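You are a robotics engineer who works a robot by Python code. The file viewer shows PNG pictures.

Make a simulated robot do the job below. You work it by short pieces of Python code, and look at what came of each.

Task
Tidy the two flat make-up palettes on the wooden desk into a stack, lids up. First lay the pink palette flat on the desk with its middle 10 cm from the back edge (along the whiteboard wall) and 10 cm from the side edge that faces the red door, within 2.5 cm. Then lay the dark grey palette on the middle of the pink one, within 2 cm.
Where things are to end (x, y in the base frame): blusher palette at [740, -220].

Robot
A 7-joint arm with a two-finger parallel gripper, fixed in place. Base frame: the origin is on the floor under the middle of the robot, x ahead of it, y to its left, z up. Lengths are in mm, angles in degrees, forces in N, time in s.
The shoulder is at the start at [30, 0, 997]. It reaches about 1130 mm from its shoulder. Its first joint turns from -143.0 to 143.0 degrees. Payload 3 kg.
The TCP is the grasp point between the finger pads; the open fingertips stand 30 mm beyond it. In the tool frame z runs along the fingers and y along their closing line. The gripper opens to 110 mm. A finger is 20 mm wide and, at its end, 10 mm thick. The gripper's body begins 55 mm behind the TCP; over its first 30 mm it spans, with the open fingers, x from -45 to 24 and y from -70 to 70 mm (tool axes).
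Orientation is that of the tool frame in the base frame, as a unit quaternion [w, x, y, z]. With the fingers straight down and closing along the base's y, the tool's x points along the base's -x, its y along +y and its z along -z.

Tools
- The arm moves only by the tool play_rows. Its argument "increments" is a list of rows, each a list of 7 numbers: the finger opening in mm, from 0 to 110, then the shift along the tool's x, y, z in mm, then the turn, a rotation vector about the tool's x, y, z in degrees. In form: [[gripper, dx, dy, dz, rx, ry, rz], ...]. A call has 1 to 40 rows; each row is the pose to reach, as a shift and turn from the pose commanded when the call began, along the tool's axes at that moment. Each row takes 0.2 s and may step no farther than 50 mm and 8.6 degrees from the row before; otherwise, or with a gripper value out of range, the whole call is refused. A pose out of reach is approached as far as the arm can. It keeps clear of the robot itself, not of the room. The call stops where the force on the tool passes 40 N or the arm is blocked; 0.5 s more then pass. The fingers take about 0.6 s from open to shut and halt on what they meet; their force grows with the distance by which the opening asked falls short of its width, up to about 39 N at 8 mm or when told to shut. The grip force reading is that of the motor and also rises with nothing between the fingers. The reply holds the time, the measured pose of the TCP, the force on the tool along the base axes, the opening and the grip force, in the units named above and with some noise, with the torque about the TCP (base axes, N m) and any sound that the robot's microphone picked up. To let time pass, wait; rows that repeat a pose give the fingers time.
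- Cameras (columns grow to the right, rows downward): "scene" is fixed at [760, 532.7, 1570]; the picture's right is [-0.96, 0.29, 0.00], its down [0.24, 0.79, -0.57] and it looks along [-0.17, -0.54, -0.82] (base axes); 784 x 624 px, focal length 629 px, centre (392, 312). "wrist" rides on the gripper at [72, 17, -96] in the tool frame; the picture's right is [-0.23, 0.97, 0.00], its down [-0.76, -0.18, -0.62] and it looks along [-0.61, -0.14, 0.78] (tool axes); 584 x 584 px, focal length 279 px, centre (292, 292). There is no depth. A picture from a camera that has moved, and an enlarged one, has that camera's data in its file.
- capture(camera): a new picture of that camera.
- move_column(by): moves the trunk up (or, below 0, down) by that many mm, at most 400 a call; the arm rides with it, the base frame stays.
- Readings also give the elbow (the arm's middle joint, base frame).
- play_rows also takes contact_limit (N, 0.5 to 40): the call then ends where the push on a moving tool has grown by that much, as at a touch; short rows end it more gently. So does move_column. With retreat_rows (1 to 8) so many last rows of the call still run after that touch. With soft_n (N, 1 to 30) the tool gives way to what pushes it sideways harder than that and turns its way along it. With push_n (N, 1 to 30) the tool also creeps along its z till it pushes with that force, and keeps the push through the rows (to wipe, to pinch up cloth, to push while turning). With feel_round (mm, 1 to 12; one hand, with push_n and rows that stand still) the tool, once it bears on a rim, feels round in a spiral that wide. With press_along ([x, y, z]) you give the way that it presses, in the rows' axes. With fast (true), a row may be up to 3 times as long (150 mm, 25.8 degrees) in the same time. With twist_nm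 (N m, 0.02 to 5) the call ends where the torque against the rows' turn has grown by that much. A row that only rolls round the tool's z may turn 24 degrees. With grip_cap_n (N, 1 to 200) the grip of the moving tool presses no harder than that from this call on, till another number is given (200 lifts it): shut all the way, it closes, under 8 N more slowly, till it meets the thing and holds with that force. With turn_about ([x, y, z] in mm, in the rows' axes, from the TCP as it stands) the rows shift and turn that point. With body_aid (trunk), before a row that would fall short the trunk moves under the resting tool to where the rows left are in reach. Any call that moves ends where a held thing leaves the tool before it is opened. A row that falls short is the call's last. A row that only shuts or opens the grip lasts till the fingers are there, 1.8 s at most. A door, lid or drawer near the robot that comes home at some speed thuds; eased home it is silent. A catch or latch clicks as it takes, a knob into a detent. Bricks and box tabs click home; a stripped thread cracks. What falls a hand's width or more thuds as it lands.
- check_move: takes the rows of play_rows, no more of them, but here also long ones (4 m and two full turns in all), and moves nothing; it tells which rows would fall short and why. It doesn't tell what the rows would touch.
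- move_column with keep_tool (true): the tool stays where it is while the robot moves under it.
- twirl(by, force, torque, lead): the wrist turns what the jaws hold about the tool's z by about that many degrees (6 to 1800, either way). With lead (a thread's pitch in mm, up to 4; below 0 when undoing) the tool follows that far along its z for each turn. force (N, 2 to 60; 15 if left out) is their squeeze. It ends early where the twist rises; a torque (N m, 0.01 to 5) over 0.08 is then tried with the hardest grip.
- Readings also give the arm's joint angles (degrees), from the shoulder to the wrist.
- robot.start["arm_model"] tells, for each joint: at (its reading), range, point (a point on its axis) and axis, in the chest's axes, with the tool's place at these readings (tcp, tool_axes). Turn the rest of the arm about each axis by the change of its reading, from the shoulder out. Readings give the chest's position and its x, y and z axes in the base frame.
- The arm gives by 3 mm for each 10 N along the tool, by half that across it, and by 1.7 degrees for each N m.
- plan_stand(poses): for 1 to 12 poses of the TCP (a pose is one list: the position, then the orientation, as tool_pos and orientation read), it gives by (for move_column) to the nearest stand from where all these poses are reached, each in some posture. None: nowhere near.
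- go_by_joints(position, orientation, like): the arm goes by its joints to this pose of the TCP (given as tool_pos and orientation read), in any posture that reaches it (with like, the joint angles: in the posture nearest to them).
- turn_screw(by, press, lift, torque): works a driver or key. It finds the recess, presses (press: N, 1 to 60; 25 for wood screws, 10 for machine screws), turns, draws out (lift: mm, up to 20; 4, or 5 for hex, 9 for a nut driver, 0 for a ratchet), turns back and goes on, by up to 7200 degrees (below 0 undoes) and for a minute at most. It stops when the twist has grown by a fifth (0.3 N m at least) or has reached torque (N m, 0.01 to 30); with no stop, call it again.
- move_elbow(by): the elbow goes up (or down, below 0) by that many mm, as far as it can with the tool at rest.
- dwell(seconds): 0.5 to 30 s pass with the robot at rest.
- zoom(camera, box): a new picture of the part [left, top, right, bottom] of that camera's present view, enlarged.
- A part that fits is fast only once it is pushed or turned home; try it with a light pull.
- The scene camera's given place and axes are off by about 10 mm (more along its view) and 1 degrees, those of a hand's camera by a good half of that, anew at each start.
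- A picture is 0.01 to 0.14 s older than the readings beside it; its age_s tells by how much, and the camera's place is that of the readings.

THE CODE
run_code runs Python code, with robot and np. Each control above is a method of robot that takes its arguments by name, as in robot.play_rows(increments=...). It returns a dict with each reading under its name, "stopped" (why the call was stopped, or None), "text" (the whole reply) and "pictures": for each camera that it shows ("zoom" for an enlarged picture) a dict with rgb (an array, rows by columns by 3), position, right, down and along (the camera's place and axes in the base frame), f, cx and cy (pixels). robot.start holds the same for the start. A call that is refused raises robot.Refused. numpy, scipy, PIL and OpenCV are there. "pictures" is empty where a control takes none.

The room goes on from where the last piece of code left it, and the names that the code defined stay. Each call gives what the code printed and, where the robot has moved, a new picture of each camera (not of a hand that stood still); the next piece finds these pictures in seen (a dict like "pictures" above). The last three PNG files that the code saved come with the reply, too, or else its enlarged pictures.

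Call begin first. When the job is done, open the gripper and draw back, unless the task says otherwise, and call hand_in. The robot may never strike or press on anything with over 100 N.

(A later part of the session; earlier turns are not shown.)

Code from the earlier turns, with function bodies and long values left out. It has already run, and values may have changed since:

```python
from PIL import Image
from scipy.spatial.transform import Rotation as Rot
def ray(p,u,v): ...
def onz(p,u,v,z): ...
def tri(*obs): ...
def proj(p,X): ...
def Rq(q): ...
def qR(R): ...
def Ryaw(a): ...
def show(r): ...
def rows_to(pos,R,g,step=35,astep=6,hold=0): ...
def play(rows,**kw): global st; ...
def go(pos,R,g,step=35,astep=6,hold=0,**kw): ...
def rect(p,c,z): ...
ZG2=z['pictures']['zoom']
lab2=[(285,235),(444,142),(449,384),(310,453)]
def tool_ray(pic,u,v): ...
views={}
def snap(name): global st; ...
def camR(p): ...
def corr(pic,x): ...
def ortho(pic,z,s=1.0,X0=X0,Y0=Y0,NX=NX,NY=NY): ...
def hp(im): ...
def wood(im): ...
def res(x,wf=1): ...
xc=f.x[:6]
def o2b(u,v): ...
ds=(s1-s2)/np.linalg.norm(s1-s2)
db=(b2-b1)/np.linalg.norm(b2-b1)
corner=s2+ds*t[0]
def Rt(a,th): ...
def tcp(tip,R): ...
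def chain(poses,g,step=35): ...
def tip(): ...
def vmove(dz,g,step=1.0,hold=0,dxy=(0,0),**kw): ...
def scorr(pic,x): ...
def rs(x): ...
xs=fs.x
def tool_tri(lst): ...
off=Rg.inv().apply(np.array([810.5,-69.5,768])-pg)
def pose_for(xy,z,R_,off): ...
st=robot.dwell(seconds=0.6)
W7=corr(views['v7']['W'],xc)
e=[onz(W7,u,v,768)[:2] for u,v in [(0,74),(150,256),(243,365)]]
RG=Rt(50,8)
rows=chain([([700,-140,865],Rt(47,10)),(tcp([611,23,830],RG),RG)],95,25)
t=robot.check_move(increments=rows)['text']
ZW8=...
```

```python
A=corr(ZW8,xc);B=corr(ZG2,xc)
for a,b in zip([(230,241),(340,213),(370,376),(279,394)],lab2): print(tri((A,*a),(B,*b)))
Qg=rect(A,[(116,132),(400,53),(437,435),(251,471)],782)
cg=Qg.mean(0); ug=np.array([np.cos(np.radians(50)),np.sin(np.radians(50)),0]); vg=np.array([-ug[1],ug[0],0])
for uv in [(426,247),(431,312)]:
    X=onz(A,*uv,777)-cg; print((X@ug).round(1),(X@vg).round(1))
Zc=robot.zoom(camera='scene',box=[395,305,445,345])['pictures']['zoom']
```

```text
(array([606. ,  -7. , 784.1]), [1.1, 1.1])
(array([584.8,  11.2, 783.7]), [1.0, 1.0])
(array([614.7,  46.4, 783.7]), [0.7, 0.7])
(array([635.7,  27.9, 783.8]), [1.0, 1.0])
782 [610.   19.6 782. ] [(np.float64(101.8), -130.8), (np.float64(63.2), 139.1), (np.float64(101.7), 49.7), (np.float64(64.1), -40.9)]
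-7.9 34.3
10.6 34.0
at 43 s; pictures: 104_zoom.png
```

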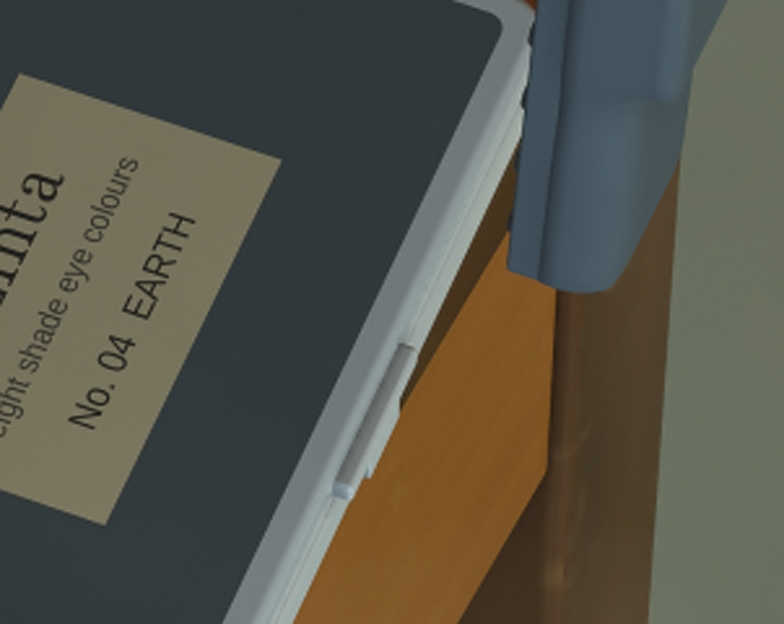

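```python
RG=Rt(49.4,8); ug=np.array([np.cos(np.radians(49.4)),np.sin(np.radians(49.4))]); cg2=np.array([609.8,19.4])
gp=cg2-21.5*ug
RT2=Rt(44.4,8); ut=np.array([np.cos(np.radians(44.4)),np.sin(np.radians(44.4))]); tp=np.array([740.3,-221.3])-21.5*ut
print(robot.check_move(increments=chain([(tcp([*gp,771],RG),RG),(tcp([*gp,825],RG),RG),(tcp([*tp,825],RT2),RT2),(tcp([*tp,788],RT2),RT2),(tcp([*tp,840],RT2),RT2)],86))['text'])
go(tcp([*gp,797],RG),RG,86,step=12,hold=2); print(tip(),gp)
go(tcp([*gp,776],RG),RG,86,step=4,hold=1,contact_limit=3.5); print(tip())
```

```text
every row is in reach
{'stopped': None, 'time': 44.3, 'tool_pos': [593.8, -0.3, 826.7], 'orientation': [0.063, -0.415, 0.907, 0.032], 'contact_force': [0.4, -0.3, -0.2], 'ft_torque': [0.02, 0.0, 0.01], 'finger_gap': 85.2, 'gripper_force': 0.1, 'joint angles': [5.1, 14.7, -2.3, 24.2, 17.2, 11.7, -64.7], 'elbow': [435.6, -15.0, 1260.1]}
 yaw 49.2 z [ 0.0877  0.1104 -0.99  ]
[596.4   3.  797. ] [595.80835433   3.07566689]
{'stopped': None, 'time': 45.9, 'tool_pos': [592.9, 1.5, 805.4], 'orientation': [0.063, -0.415, 0.907, 0.025], 'contact_force': [0.4, 0.8, -0.2], 'ft_torque': [-0.01, 0.02, 0.02], 'finger_gap': 85.2, 'gripper_force': 0.1, 'joint angles': [4.6, 15.4, -2.3, 24.4, 17.1, 10.6, -64.7], 'elbow': [443.3, -13.7, 1243.1]}
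 yaw 49.15 z [ 0.0936  0.0977 -0.9908]
[595.7   4.4 775.7]
at 46 s; pictures: scene, wrist
```

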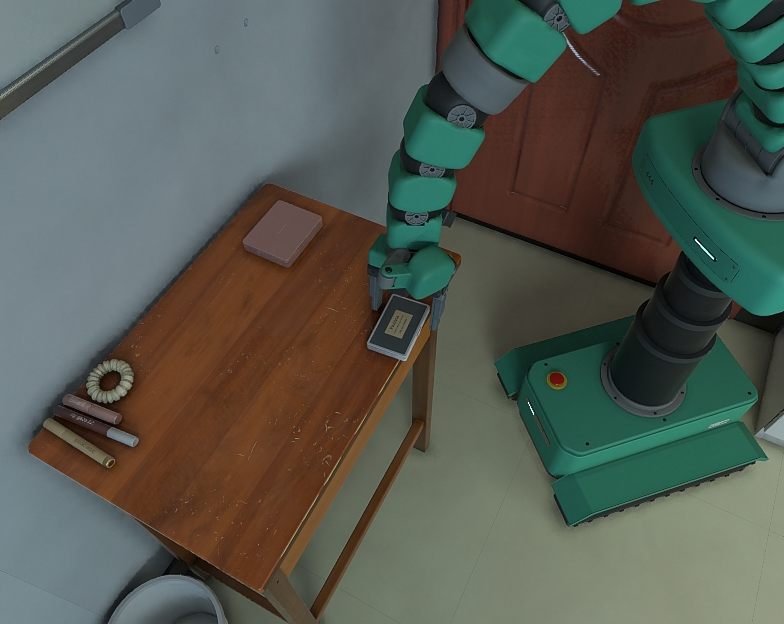

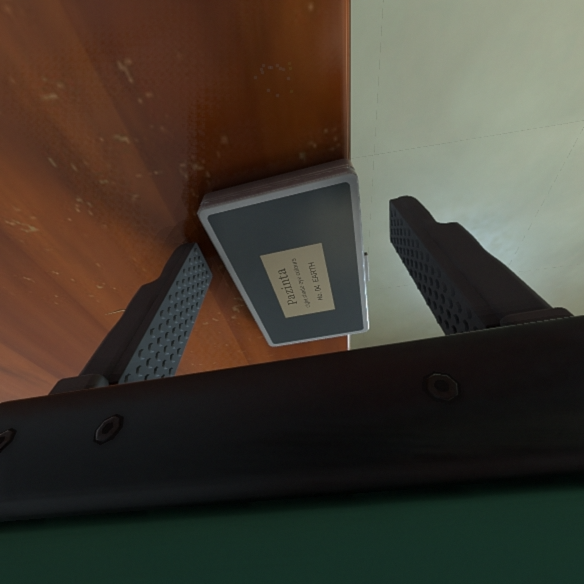

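```python
Qg=rect(corr(seen['wrist'],xc),[(196,210),(357,171),(369,331),(270,347)],783)
vmove(-4.3,86,step=1,dxy=(0.3,-1.2),hold=1,contact_limit=3)
play([[72,0,0,0,0,0,0]]*2,grip_cap_n=22)
play([[45,0,0,0,0,0,0]]*4,grip_cap_n=22); print(tip())
```

```text
783 [609.2  18.7 783. ] [(np.float64(100.6), -130.7), (np.float64(62.2), 139.2), (np.float64(100.4), 49.7), (np.float64(62.9), -40.6)]
{'stopped': None, 'time': 47.2, 'tool_pos': [593.4, -1.2, 802.0], 'orientation': [0.064, -0.417, 0.906, 0.025], 'contact_force': [0.0, -0.7, 0.1], 'ft_torque': [-0.01, 0.04, -0.02], 'finger_gap': 85.2, 'gripper_force': 0.1, 'joint angles': [4.6, 15.6, -2.1, 24.4, 17.0, 10.5, -64.9], 'elbow': [444.2, -12.5, 1237.4]}
 yaw 49.4 z [ 0.0952  0.0987 -0.9906]
 tip [596.3   1.8 772.3]
{'stopped': None, 'time': 48.2, 'tool_pos': [594.1, -0.7, 802.4], 'orientation': [0.063, -0.416, 0.907, 0.026], 'contact_force': [-0.6, -0.3, 0.3], 'ft_torque': [0.03, 0.02, 0.0], 'finger_gap': 71.6, 'gripper_force': 0.1, 'joint angles': [4.6, 15.6, -2.2, 24.3, 17.0, 10.5, -64.8], 'elbow': [445.7, -12.4, 1238.9]}
 yaw 49.26 z [ 0.0926  0.0995 -0.9907]
{'stopped': None, 'time': 49.6, 'tool_pos': [594.1, -0.8, 802.8], 'orientation': [0.065, -0.418, 0.906, 0.028], 'contact_force': [0.4, 0.9, -0.3], 'ft_torque': [-0.04, 0.01, 0.01], 'finger_gap': 63.1, 'gripper_force': 19.2, 'joint angles': [4.6, 15.6, -1.9, 24.4, 16.9, 10.5, -65.1], 'elbow': [445.6, -16.5, 1243.2]}
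 yaw 49.52 z [ 0.0943  0.105  -0.99  ]
[596.9   2.4 773.1]
at 50 s; pictures: scene, wrist
```

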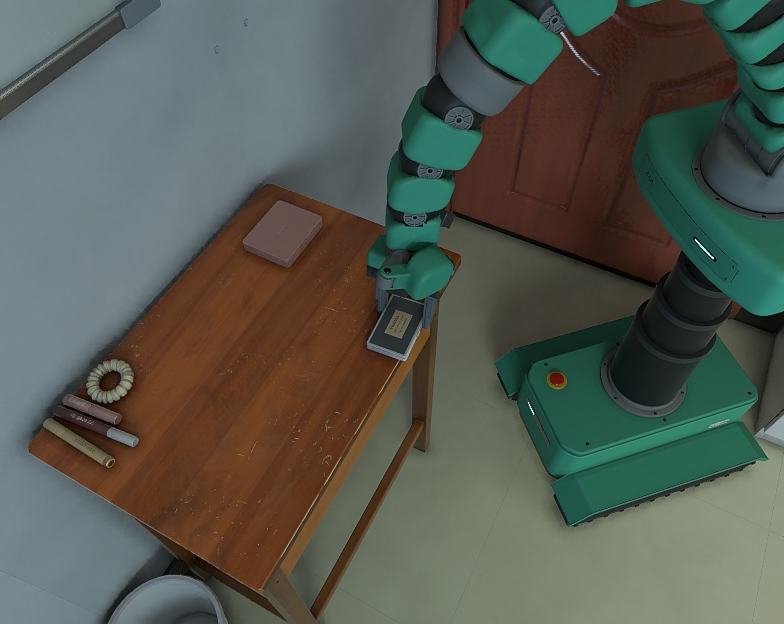

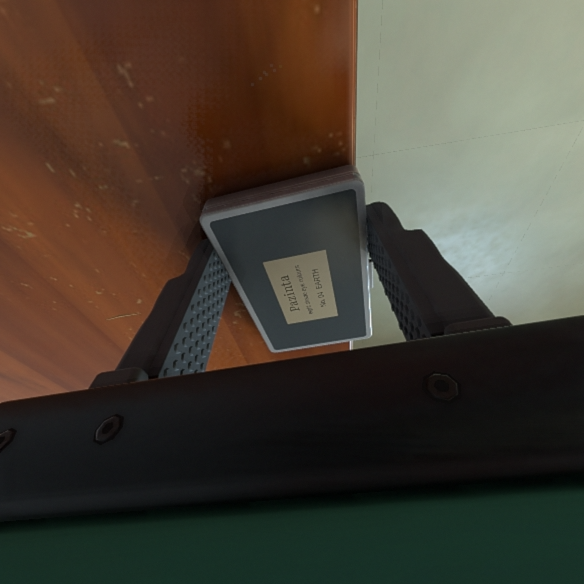

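```python
Wg2=seen['wrist'];Rg2=Rq(st['orientation']);pg2=np.array(st['tool_pos'])
Qg=rect(corr(Wg2,xc),[(198,215),(364,177),(372,336),(272,353)],783)
off2=Rg2.inv().apply(np.r_[Qg.mean(0)[:2],768]-pg2); print(off2)
vmove(8,45,step=2,hold=3)
```

```text
783 [610.2  18.9 783. ] [(np.float64(102.0), -131.0), (np.float64(62.3), 138.6), (np.float64(100.3), 49.5), (np.float64(63.1), -39.9)]
[-20.23787521   0.65576573  38.0341678 ]
{'stopped': None, 'time': 51.1, 'tool_pos': [594.7, -1.4, 808.4], 'orientation': [0.065, -0.416, 0.907, 0.028], 'contact_force': [-0.1, 0.6, 0.7], 'ft_torque': [0.01, 0.02, -0.02], 'finger_gap': 63.7, 'gripper_force': 18.7, 'joint angles': [4.7, 15.3, -2.0, 24.3, 16.8, 10.8, -64.9], 'elbow': [442.0, -16.2, 1246.4]}
 yaw 49.26 z [ 0.0945  0.1048 -0.99  ]
 tip [597.5   1.7 778.7]
at 51 s; pictures: scene, wrist
```

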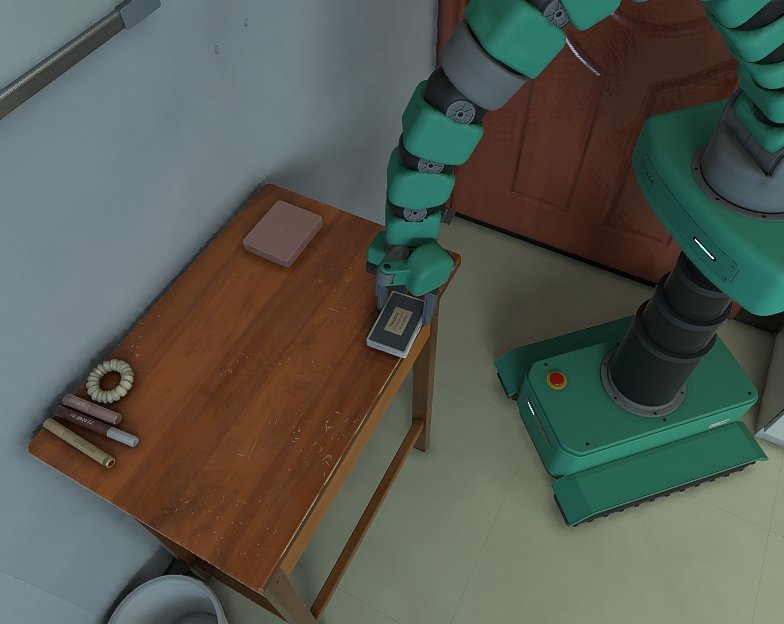

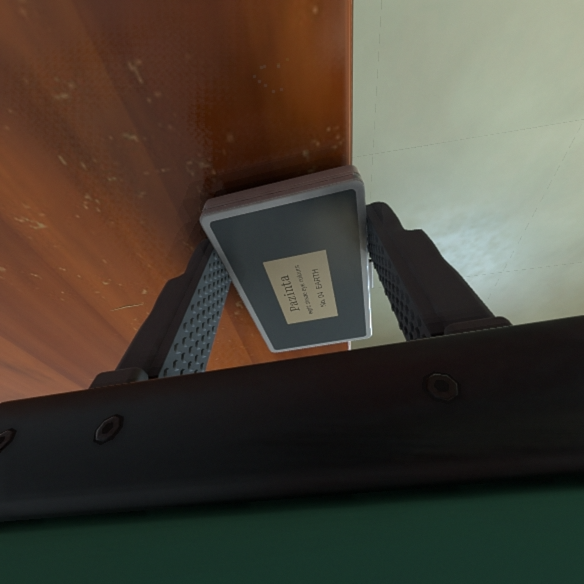

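```python
RT2=Rot.from_euler('z',44.3-49.4,degrees=True)*Rg2
PC=np.array([740.2,-221.2])
rows=chain([(pose_for((625,3),792,Rg2,off2),Rg2)],45,8); play(rows)
rows=chain([(pose_for((670,-60),812,RT2,off2),RT2),(pose_for((725,-185),812,RT2,off2),RT2)],45,16); t=robot.check_move(increments=rows)['text'];print(t)
assert 'every' in t
play(rows)
rows=chain([(pose_for(PC,806,RT2,off2),RT2)],45,5); play(rows+[rows[-1]]*2,contact_limit=5)
print(np.array(st['tool_pos'])+Rq(st['orientation']).apply(off2))
```

```text
{'stopped': None, 'time': 52.4, 'tool_pos': [607.2, -15.5, 828.2], 'orientation': [0.064, -0.421, 0.904, 0.028], 'contact_force': [0.2, 0.2, -0.1], 'ft_torque': [0.0, 0.03, 0.0], 'finger_gap': 63.7, 'gripper_force': 19.2, 'joint angles': [6.5, 15.3, -2.3, 23.2, 15.6, 12.5, -65.1], 'elbow': [444.4, -28.8, 1256.8]}
 yaw 49.93 z [ 0.0922  0.1046 -0.9902]
every row is in reach
{'stopped': None, 'time': 55.7, 'tool_pos': [706.5, -204.2, 847.4], 'orientation': [0.067, -0.377, 0.924, 0.022], 'contact_force': [0.0, -0.2, 0.0], 'ft_torque': [0.01, 0.03, 0.0], 'finger_gap': 63.7, 'gripper_force': 18.9, 'joint angles': [19.1, 21.3, 0.3, 11.9, 7.4, 21.5, -67.1], 'elbow': [483.1, -158.6, 1203.8]}
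 yaw 44.35 z [ 0.1071  0.0911 -0.9901]
{'stopped': None, 'time': 58.0, 'tool_pos': [723.6, -237.8, 840.3], 'orientation': [0.066, -0.376, 0.924, 0.026], 'contact_force': [0.6, -0.2, -0.8], 'ft_torque': [-0.01, 0.03, -0.01], 'finger_gap': 63.7, 'gripper_force': 19.1, 'joint angles': [20.2, 23.6, 1.2, 8.4, 7.1, 24.2, -68.8], 'elbow': [492.1, -183.7, 1178.5]}
 yaw 44.28 z [ 0.1024  0.0977 -0.9899]
[ 741.37711517 -219.6257951   805.51103632]
at 58 s; pictures: scene, wrist
```

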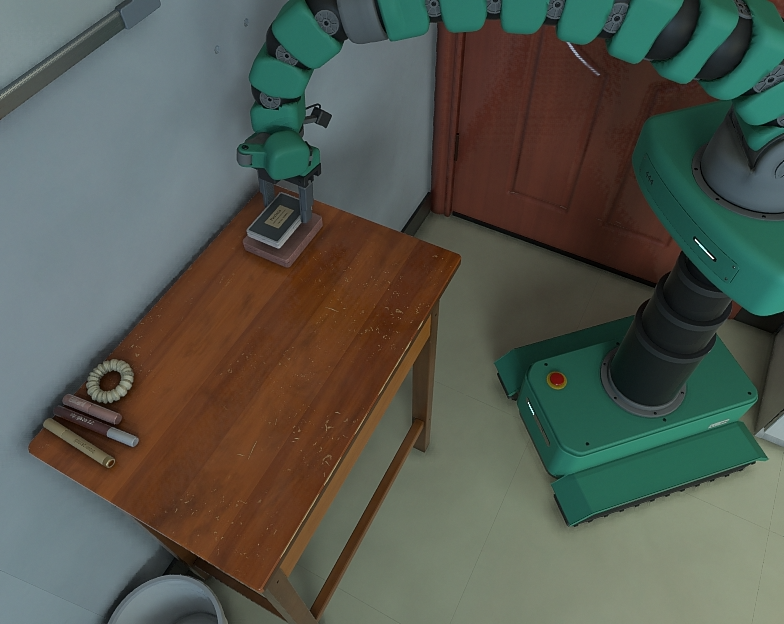

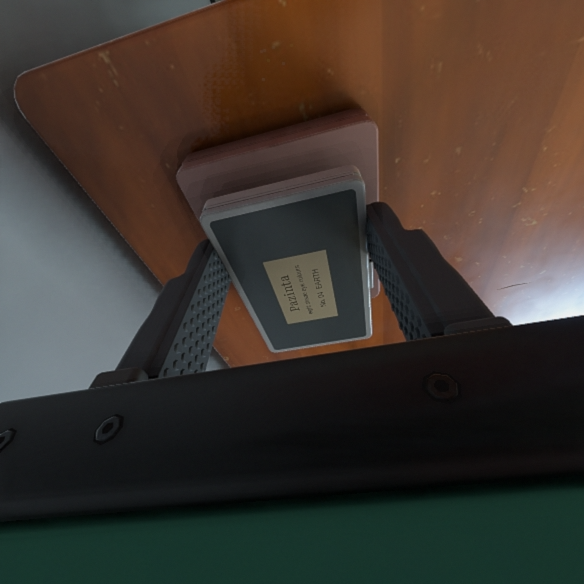

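```python
vmove(-13,45,step=3,dxy=(-1,-1.3),contact_limit=4)
print(np.array(st['tool_pos'])+Rq(st['orientation']).apply(off2))
vmove(-10,45,step=0.8,contact_limit=3)
print(np.array(st['tool_pos'])+Rq(st['orientation']).apply(off2))
Za=robot.zoom(camera='scene',box=[225,170,345,275])['pictures']['zoom']; Image.fromarray(Za['rgb']).save('a.png')
```

```text
{'stopped': None, 'time': 59.7, 'tool_pos': [722.2, -239.8, 827.2], 'orientation': [0.066, -0.376, 0.924, 0.026], 'contact_force': [0.1, 0.8, 0.8], 'ft_torque': [0.01, 0.01, 0.03], 'finger_gap': 63.7, 'gripper_force': 19.4, 'joint angles': [20.3, 23.9, 1.3, 8.6, 7.1, 23.6, -69.2], 'elbow': [494.6, -187.9, 1169.0]}
 yaw 44.28 z [ 0.1024  0.0977 -0.9899]
 tip [ 725.3 -236.9  797.5]
[ 739.97711517 -221.6257951   792.41103632]
{'stopped': "stopped in row 12: the force on the tool changed by as much as was asked; the commanded pose now lies on the row's line, as far along as the tool got", 'time': 62.6, 'tool_pos': [721.1, -240.1, 821.4], 'orientation': [0.066, -0.376, 0.924, 0.026], 'contact_force': [0.6, -0.3, 0.5], 'ft_torque': [-0.12, -0.01, -0.02], 'finger_gap': 63.7, 'gripper_force': 19.0, 'joint angles': [20.2, 24.0, 1.3, 8.7, 7.1, 23.3, -69.3], 'elbow': [497.8, -187.1, 1163.5]}
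 yaw 44.28 z [ 0.1024  0.0977 -0.9899]
  > stopped in row 12: the force on the tool changed by as much as was asked; the commanded pose now lies on the row's line, as far along as the tool got
 tip [ 724.2 -237.2  791.7]
[ 738.87711517 -221.9257951   786.61103632]
at 63 s; pictures: scene, wrist, a.png
```

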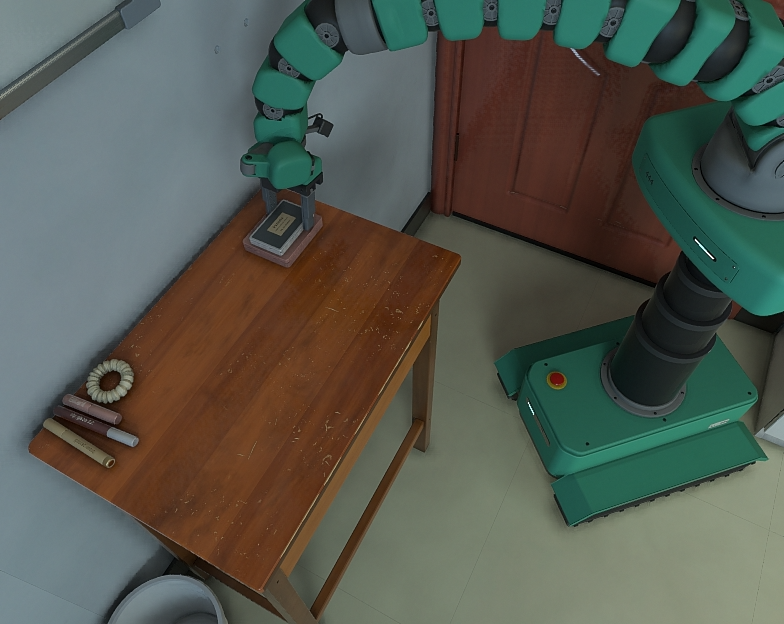

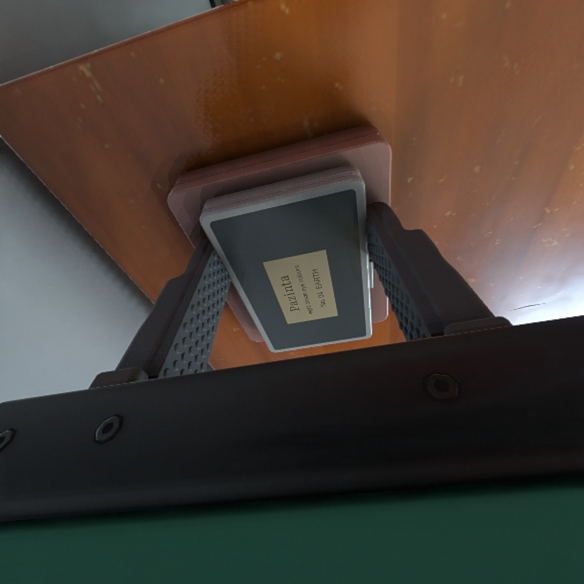

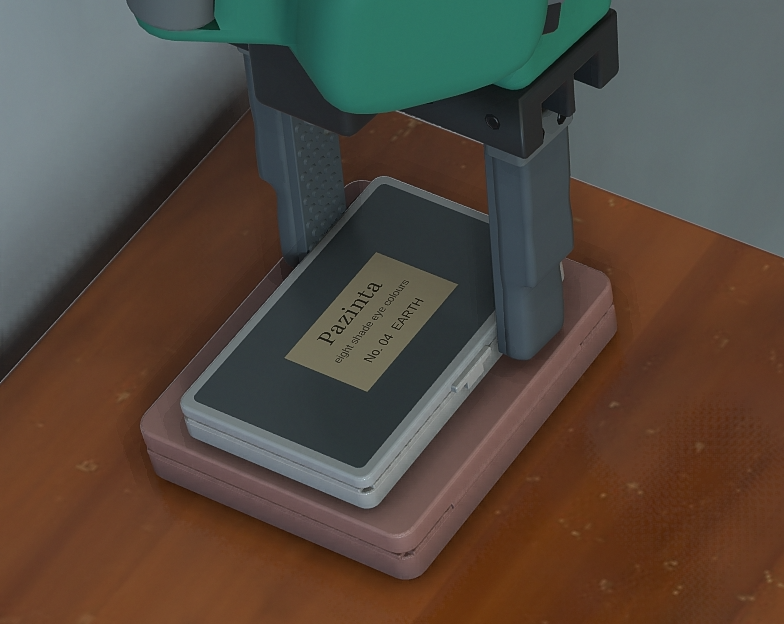

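```python
play([[68,0,0,0,0,0,0],[76,0,0,0,0,0,0],[84,0,0,0,0,0,0],[84,0,0,0,0,0,0]])
vmove(50,84,step=8,hold=1)
snap('v9')
Zb=robot.zoom(camera='wrist',box=[140,60,420,340])['pictures']['zoom']; Image.fromarray(Zb['rgb']).save('a.png')
rows=chain([([640,-130,930],Ryaw(10))],110,25); t=robot.check_move(increments=rows)['text'];print(t)
if 'every' in t: play(rows+[rows[-1]]*2)
Zs=robot.zoom(camera='scene',box=[215,170,355,285])['pictures']['zoom']; Image.fromarray(Zs['rgb']).save('b.png')
```

```text
{'stopped': None, 'time': 64.3, 'tool_pos': [719.9, -240.9, 821.1], 'orientation': [0.065, -0.376, 0.924, 0.025], 'contact_force': [0.3, 0.1, -0.2], 'ft_torque': [0.0, -0.01, 0.04], 'finger_gap': 84.2, 'gripper_force': 0.1, 'joint angles': [20.3, 24.0, 1.2, 8.6, 7.0, 23.4, -69.2], 'elbow': [496.0, -186.3, 1163.7]}
 yaw 44.27 z [ 0.1013  0.0951 -0.9903]
{'stopped': None, 'time': 66.3, 'tool_pos': [721.2, -240.7, 870.3], 'orientation': [0.065, -0.376, 0.924, 0.025], 'contact_force': [0.5, 0.7, 0.0], 'ft_torque': [0.01, 0.01, 0.03], 'finger_gap': 84.2, 'gripper_force': 0.1, 'joint angles': [20.2, 22.9, 1.3, 8.1, 6.7, 25.3, -68.4], 'elbow': [490.6, -183.0, 1197.6]}
 yaw 44.27 z [ 0.1013  0.0951 -0.9903]
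 tip [ 724.2 -237.8  840.6]
every row is in reach
{'stopped': None, 'time': 68.7, 'tool_pos': [641.0, -129.4, 930.3], 'orientation': [0.002, -0.086, 0.996, 0.003], 'contact_force': [0.2, -0.3, 0.1], 'ft_torque': [-0.02, 0.02, -0.02], 'finger_gap': 109.7, 'gripper_force': 0.1, 'joint angles': [16.1, 15.6, -3.3, 16.5, 5.3, 22.3, -23.2], 'elbow': [441.1, -83.7, 1295.1]}
 yaw 9.87 z [ 0.0035  0.0063 -1.    ]
at 69 s; pictures: scene, wrist, a.png, b.png
```

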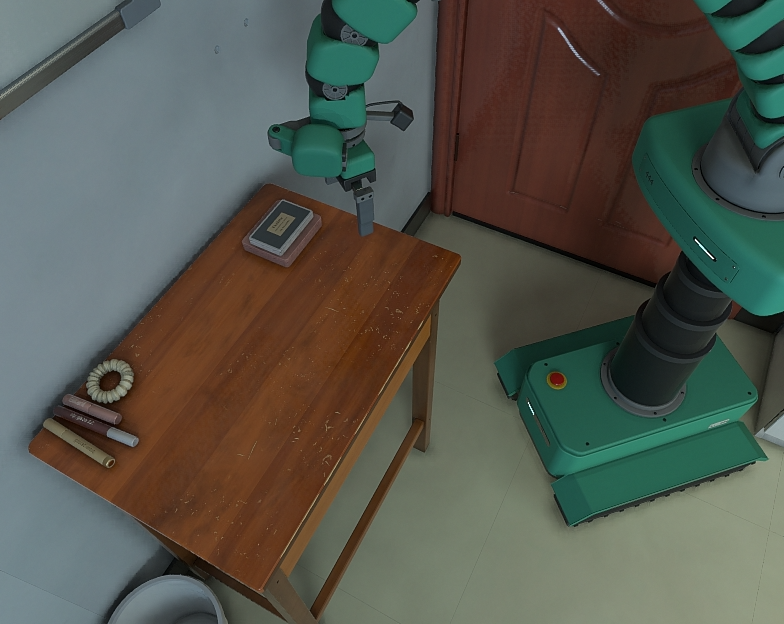

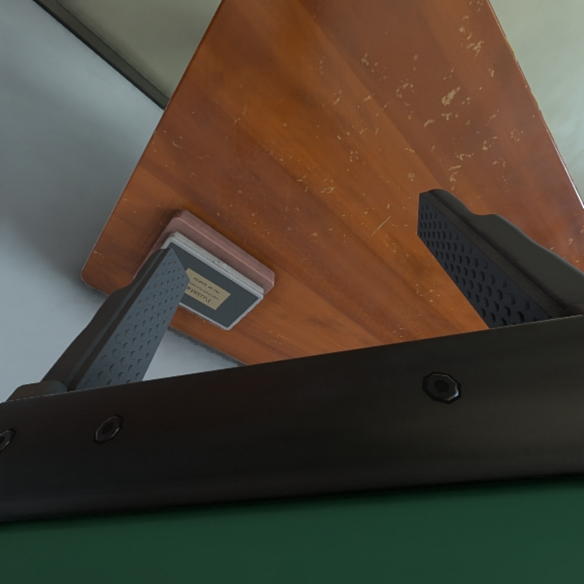

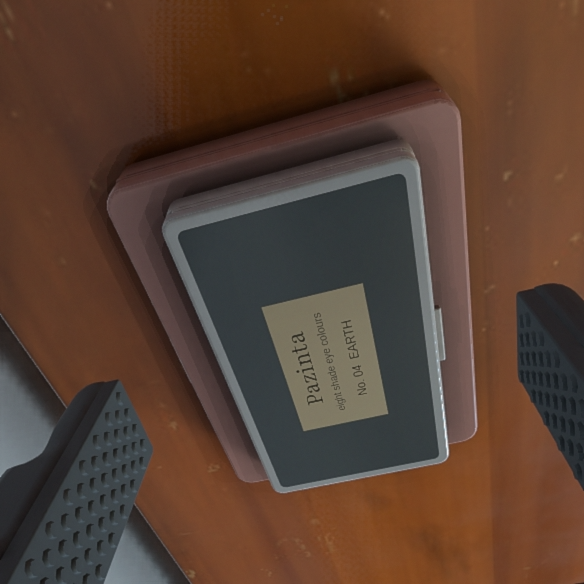

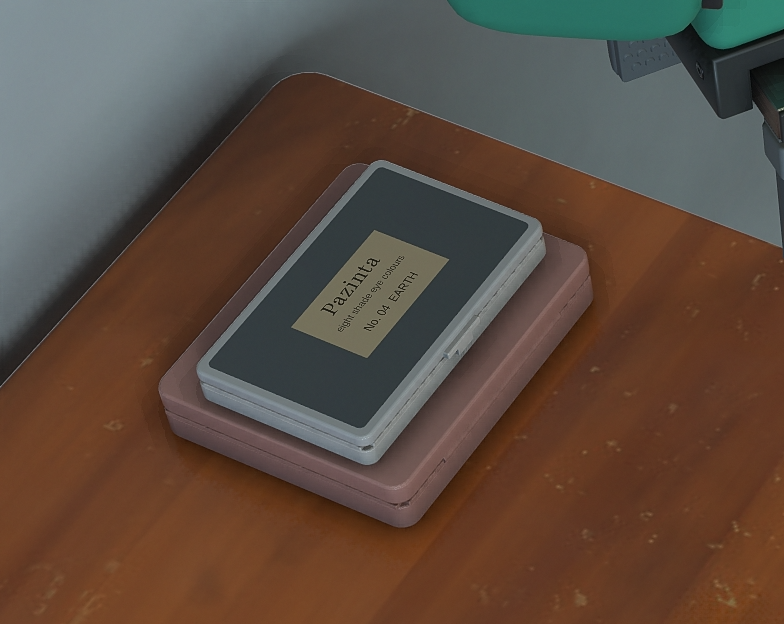

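```python
A=corr(Zb,xc)
Pp=rect(A,[(103,196),(461,97),(478,437),(244,484)],786.5).mean(0)[:2]
Gg=rect(A,[(159,223),(419,156),(449,459),(276,494)],801.5).mean(0)[:2]
print('wrist: back',(Pp-corner)@ds,'side',(Pp-corner)@db,'grey off',np.linalg.norm(Gg-Pp))
B=scorr(Zs,xs)
P2=rect(B,[(353,158),(592,251),(401,495),(153,390)],786.5).mean(0)[:2]
G2=rect(B,[(377,156),(547,221),(366,441),(193,370)],801.5).mean(0)[:2]
bk=[onz(B,u,v,768)[:2] for u,v in [(2,385),(270,90)]];sd=[onz(B,u,v,768)[:2] for u,v in [(335,78),(782,249)]]
dl=lambda L,X:abs((L[1]-L[0])[0]*(X-L[0])[1]-(L[1]-L[0])[1]*(X-L[0])[0])/np.linalg.norm(L[1]-L[0])
print('scene: back',dl(bk,P2),'side',dl(sd,P2),'grey off',np.linalg.norm(G2-P2))
```

```text
786.5 [ 741.3 -223.1  786.5] [(np.float64(111.8), -135.2), (np.float64(91.8), 134.3), (np.float64(111.3), 44.5), (np.float64(91.3), -45.3)]
801.5 [ 739.9 -222.9  801.5] [(np.float64(100.6), -135.5), (np.float64(63.2), 133.9), (np.float64(99.2), 44.4), (np.float64(62.9), -44.9)]
wrist: back 102.85539696911252 side 99.88272880944658 grey off 1.4260964547106776
786.5 [ 741.5 -223.   786.5] [(np.float64(112.3), -134.9), (np.float64(91.5), 134.7), (np.float64(112.5), 45.4), (np.float64(92.0), -45.4)]
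801.5 [ 740.9 -219.7  801.5] [(np.float64(102.2), -135.0), (np.float64(63.9), 135.1), (np.float64(102.2), 44.5), (np.float64(63.1), -44.9)]
scene: back 102.79010226122824 side 99.3943322054116 grey off 3.4292371273149924
at 69 s; pictures: none, as the robot has not moved
```

Request:
hand_in()

```text
Handed in.
```

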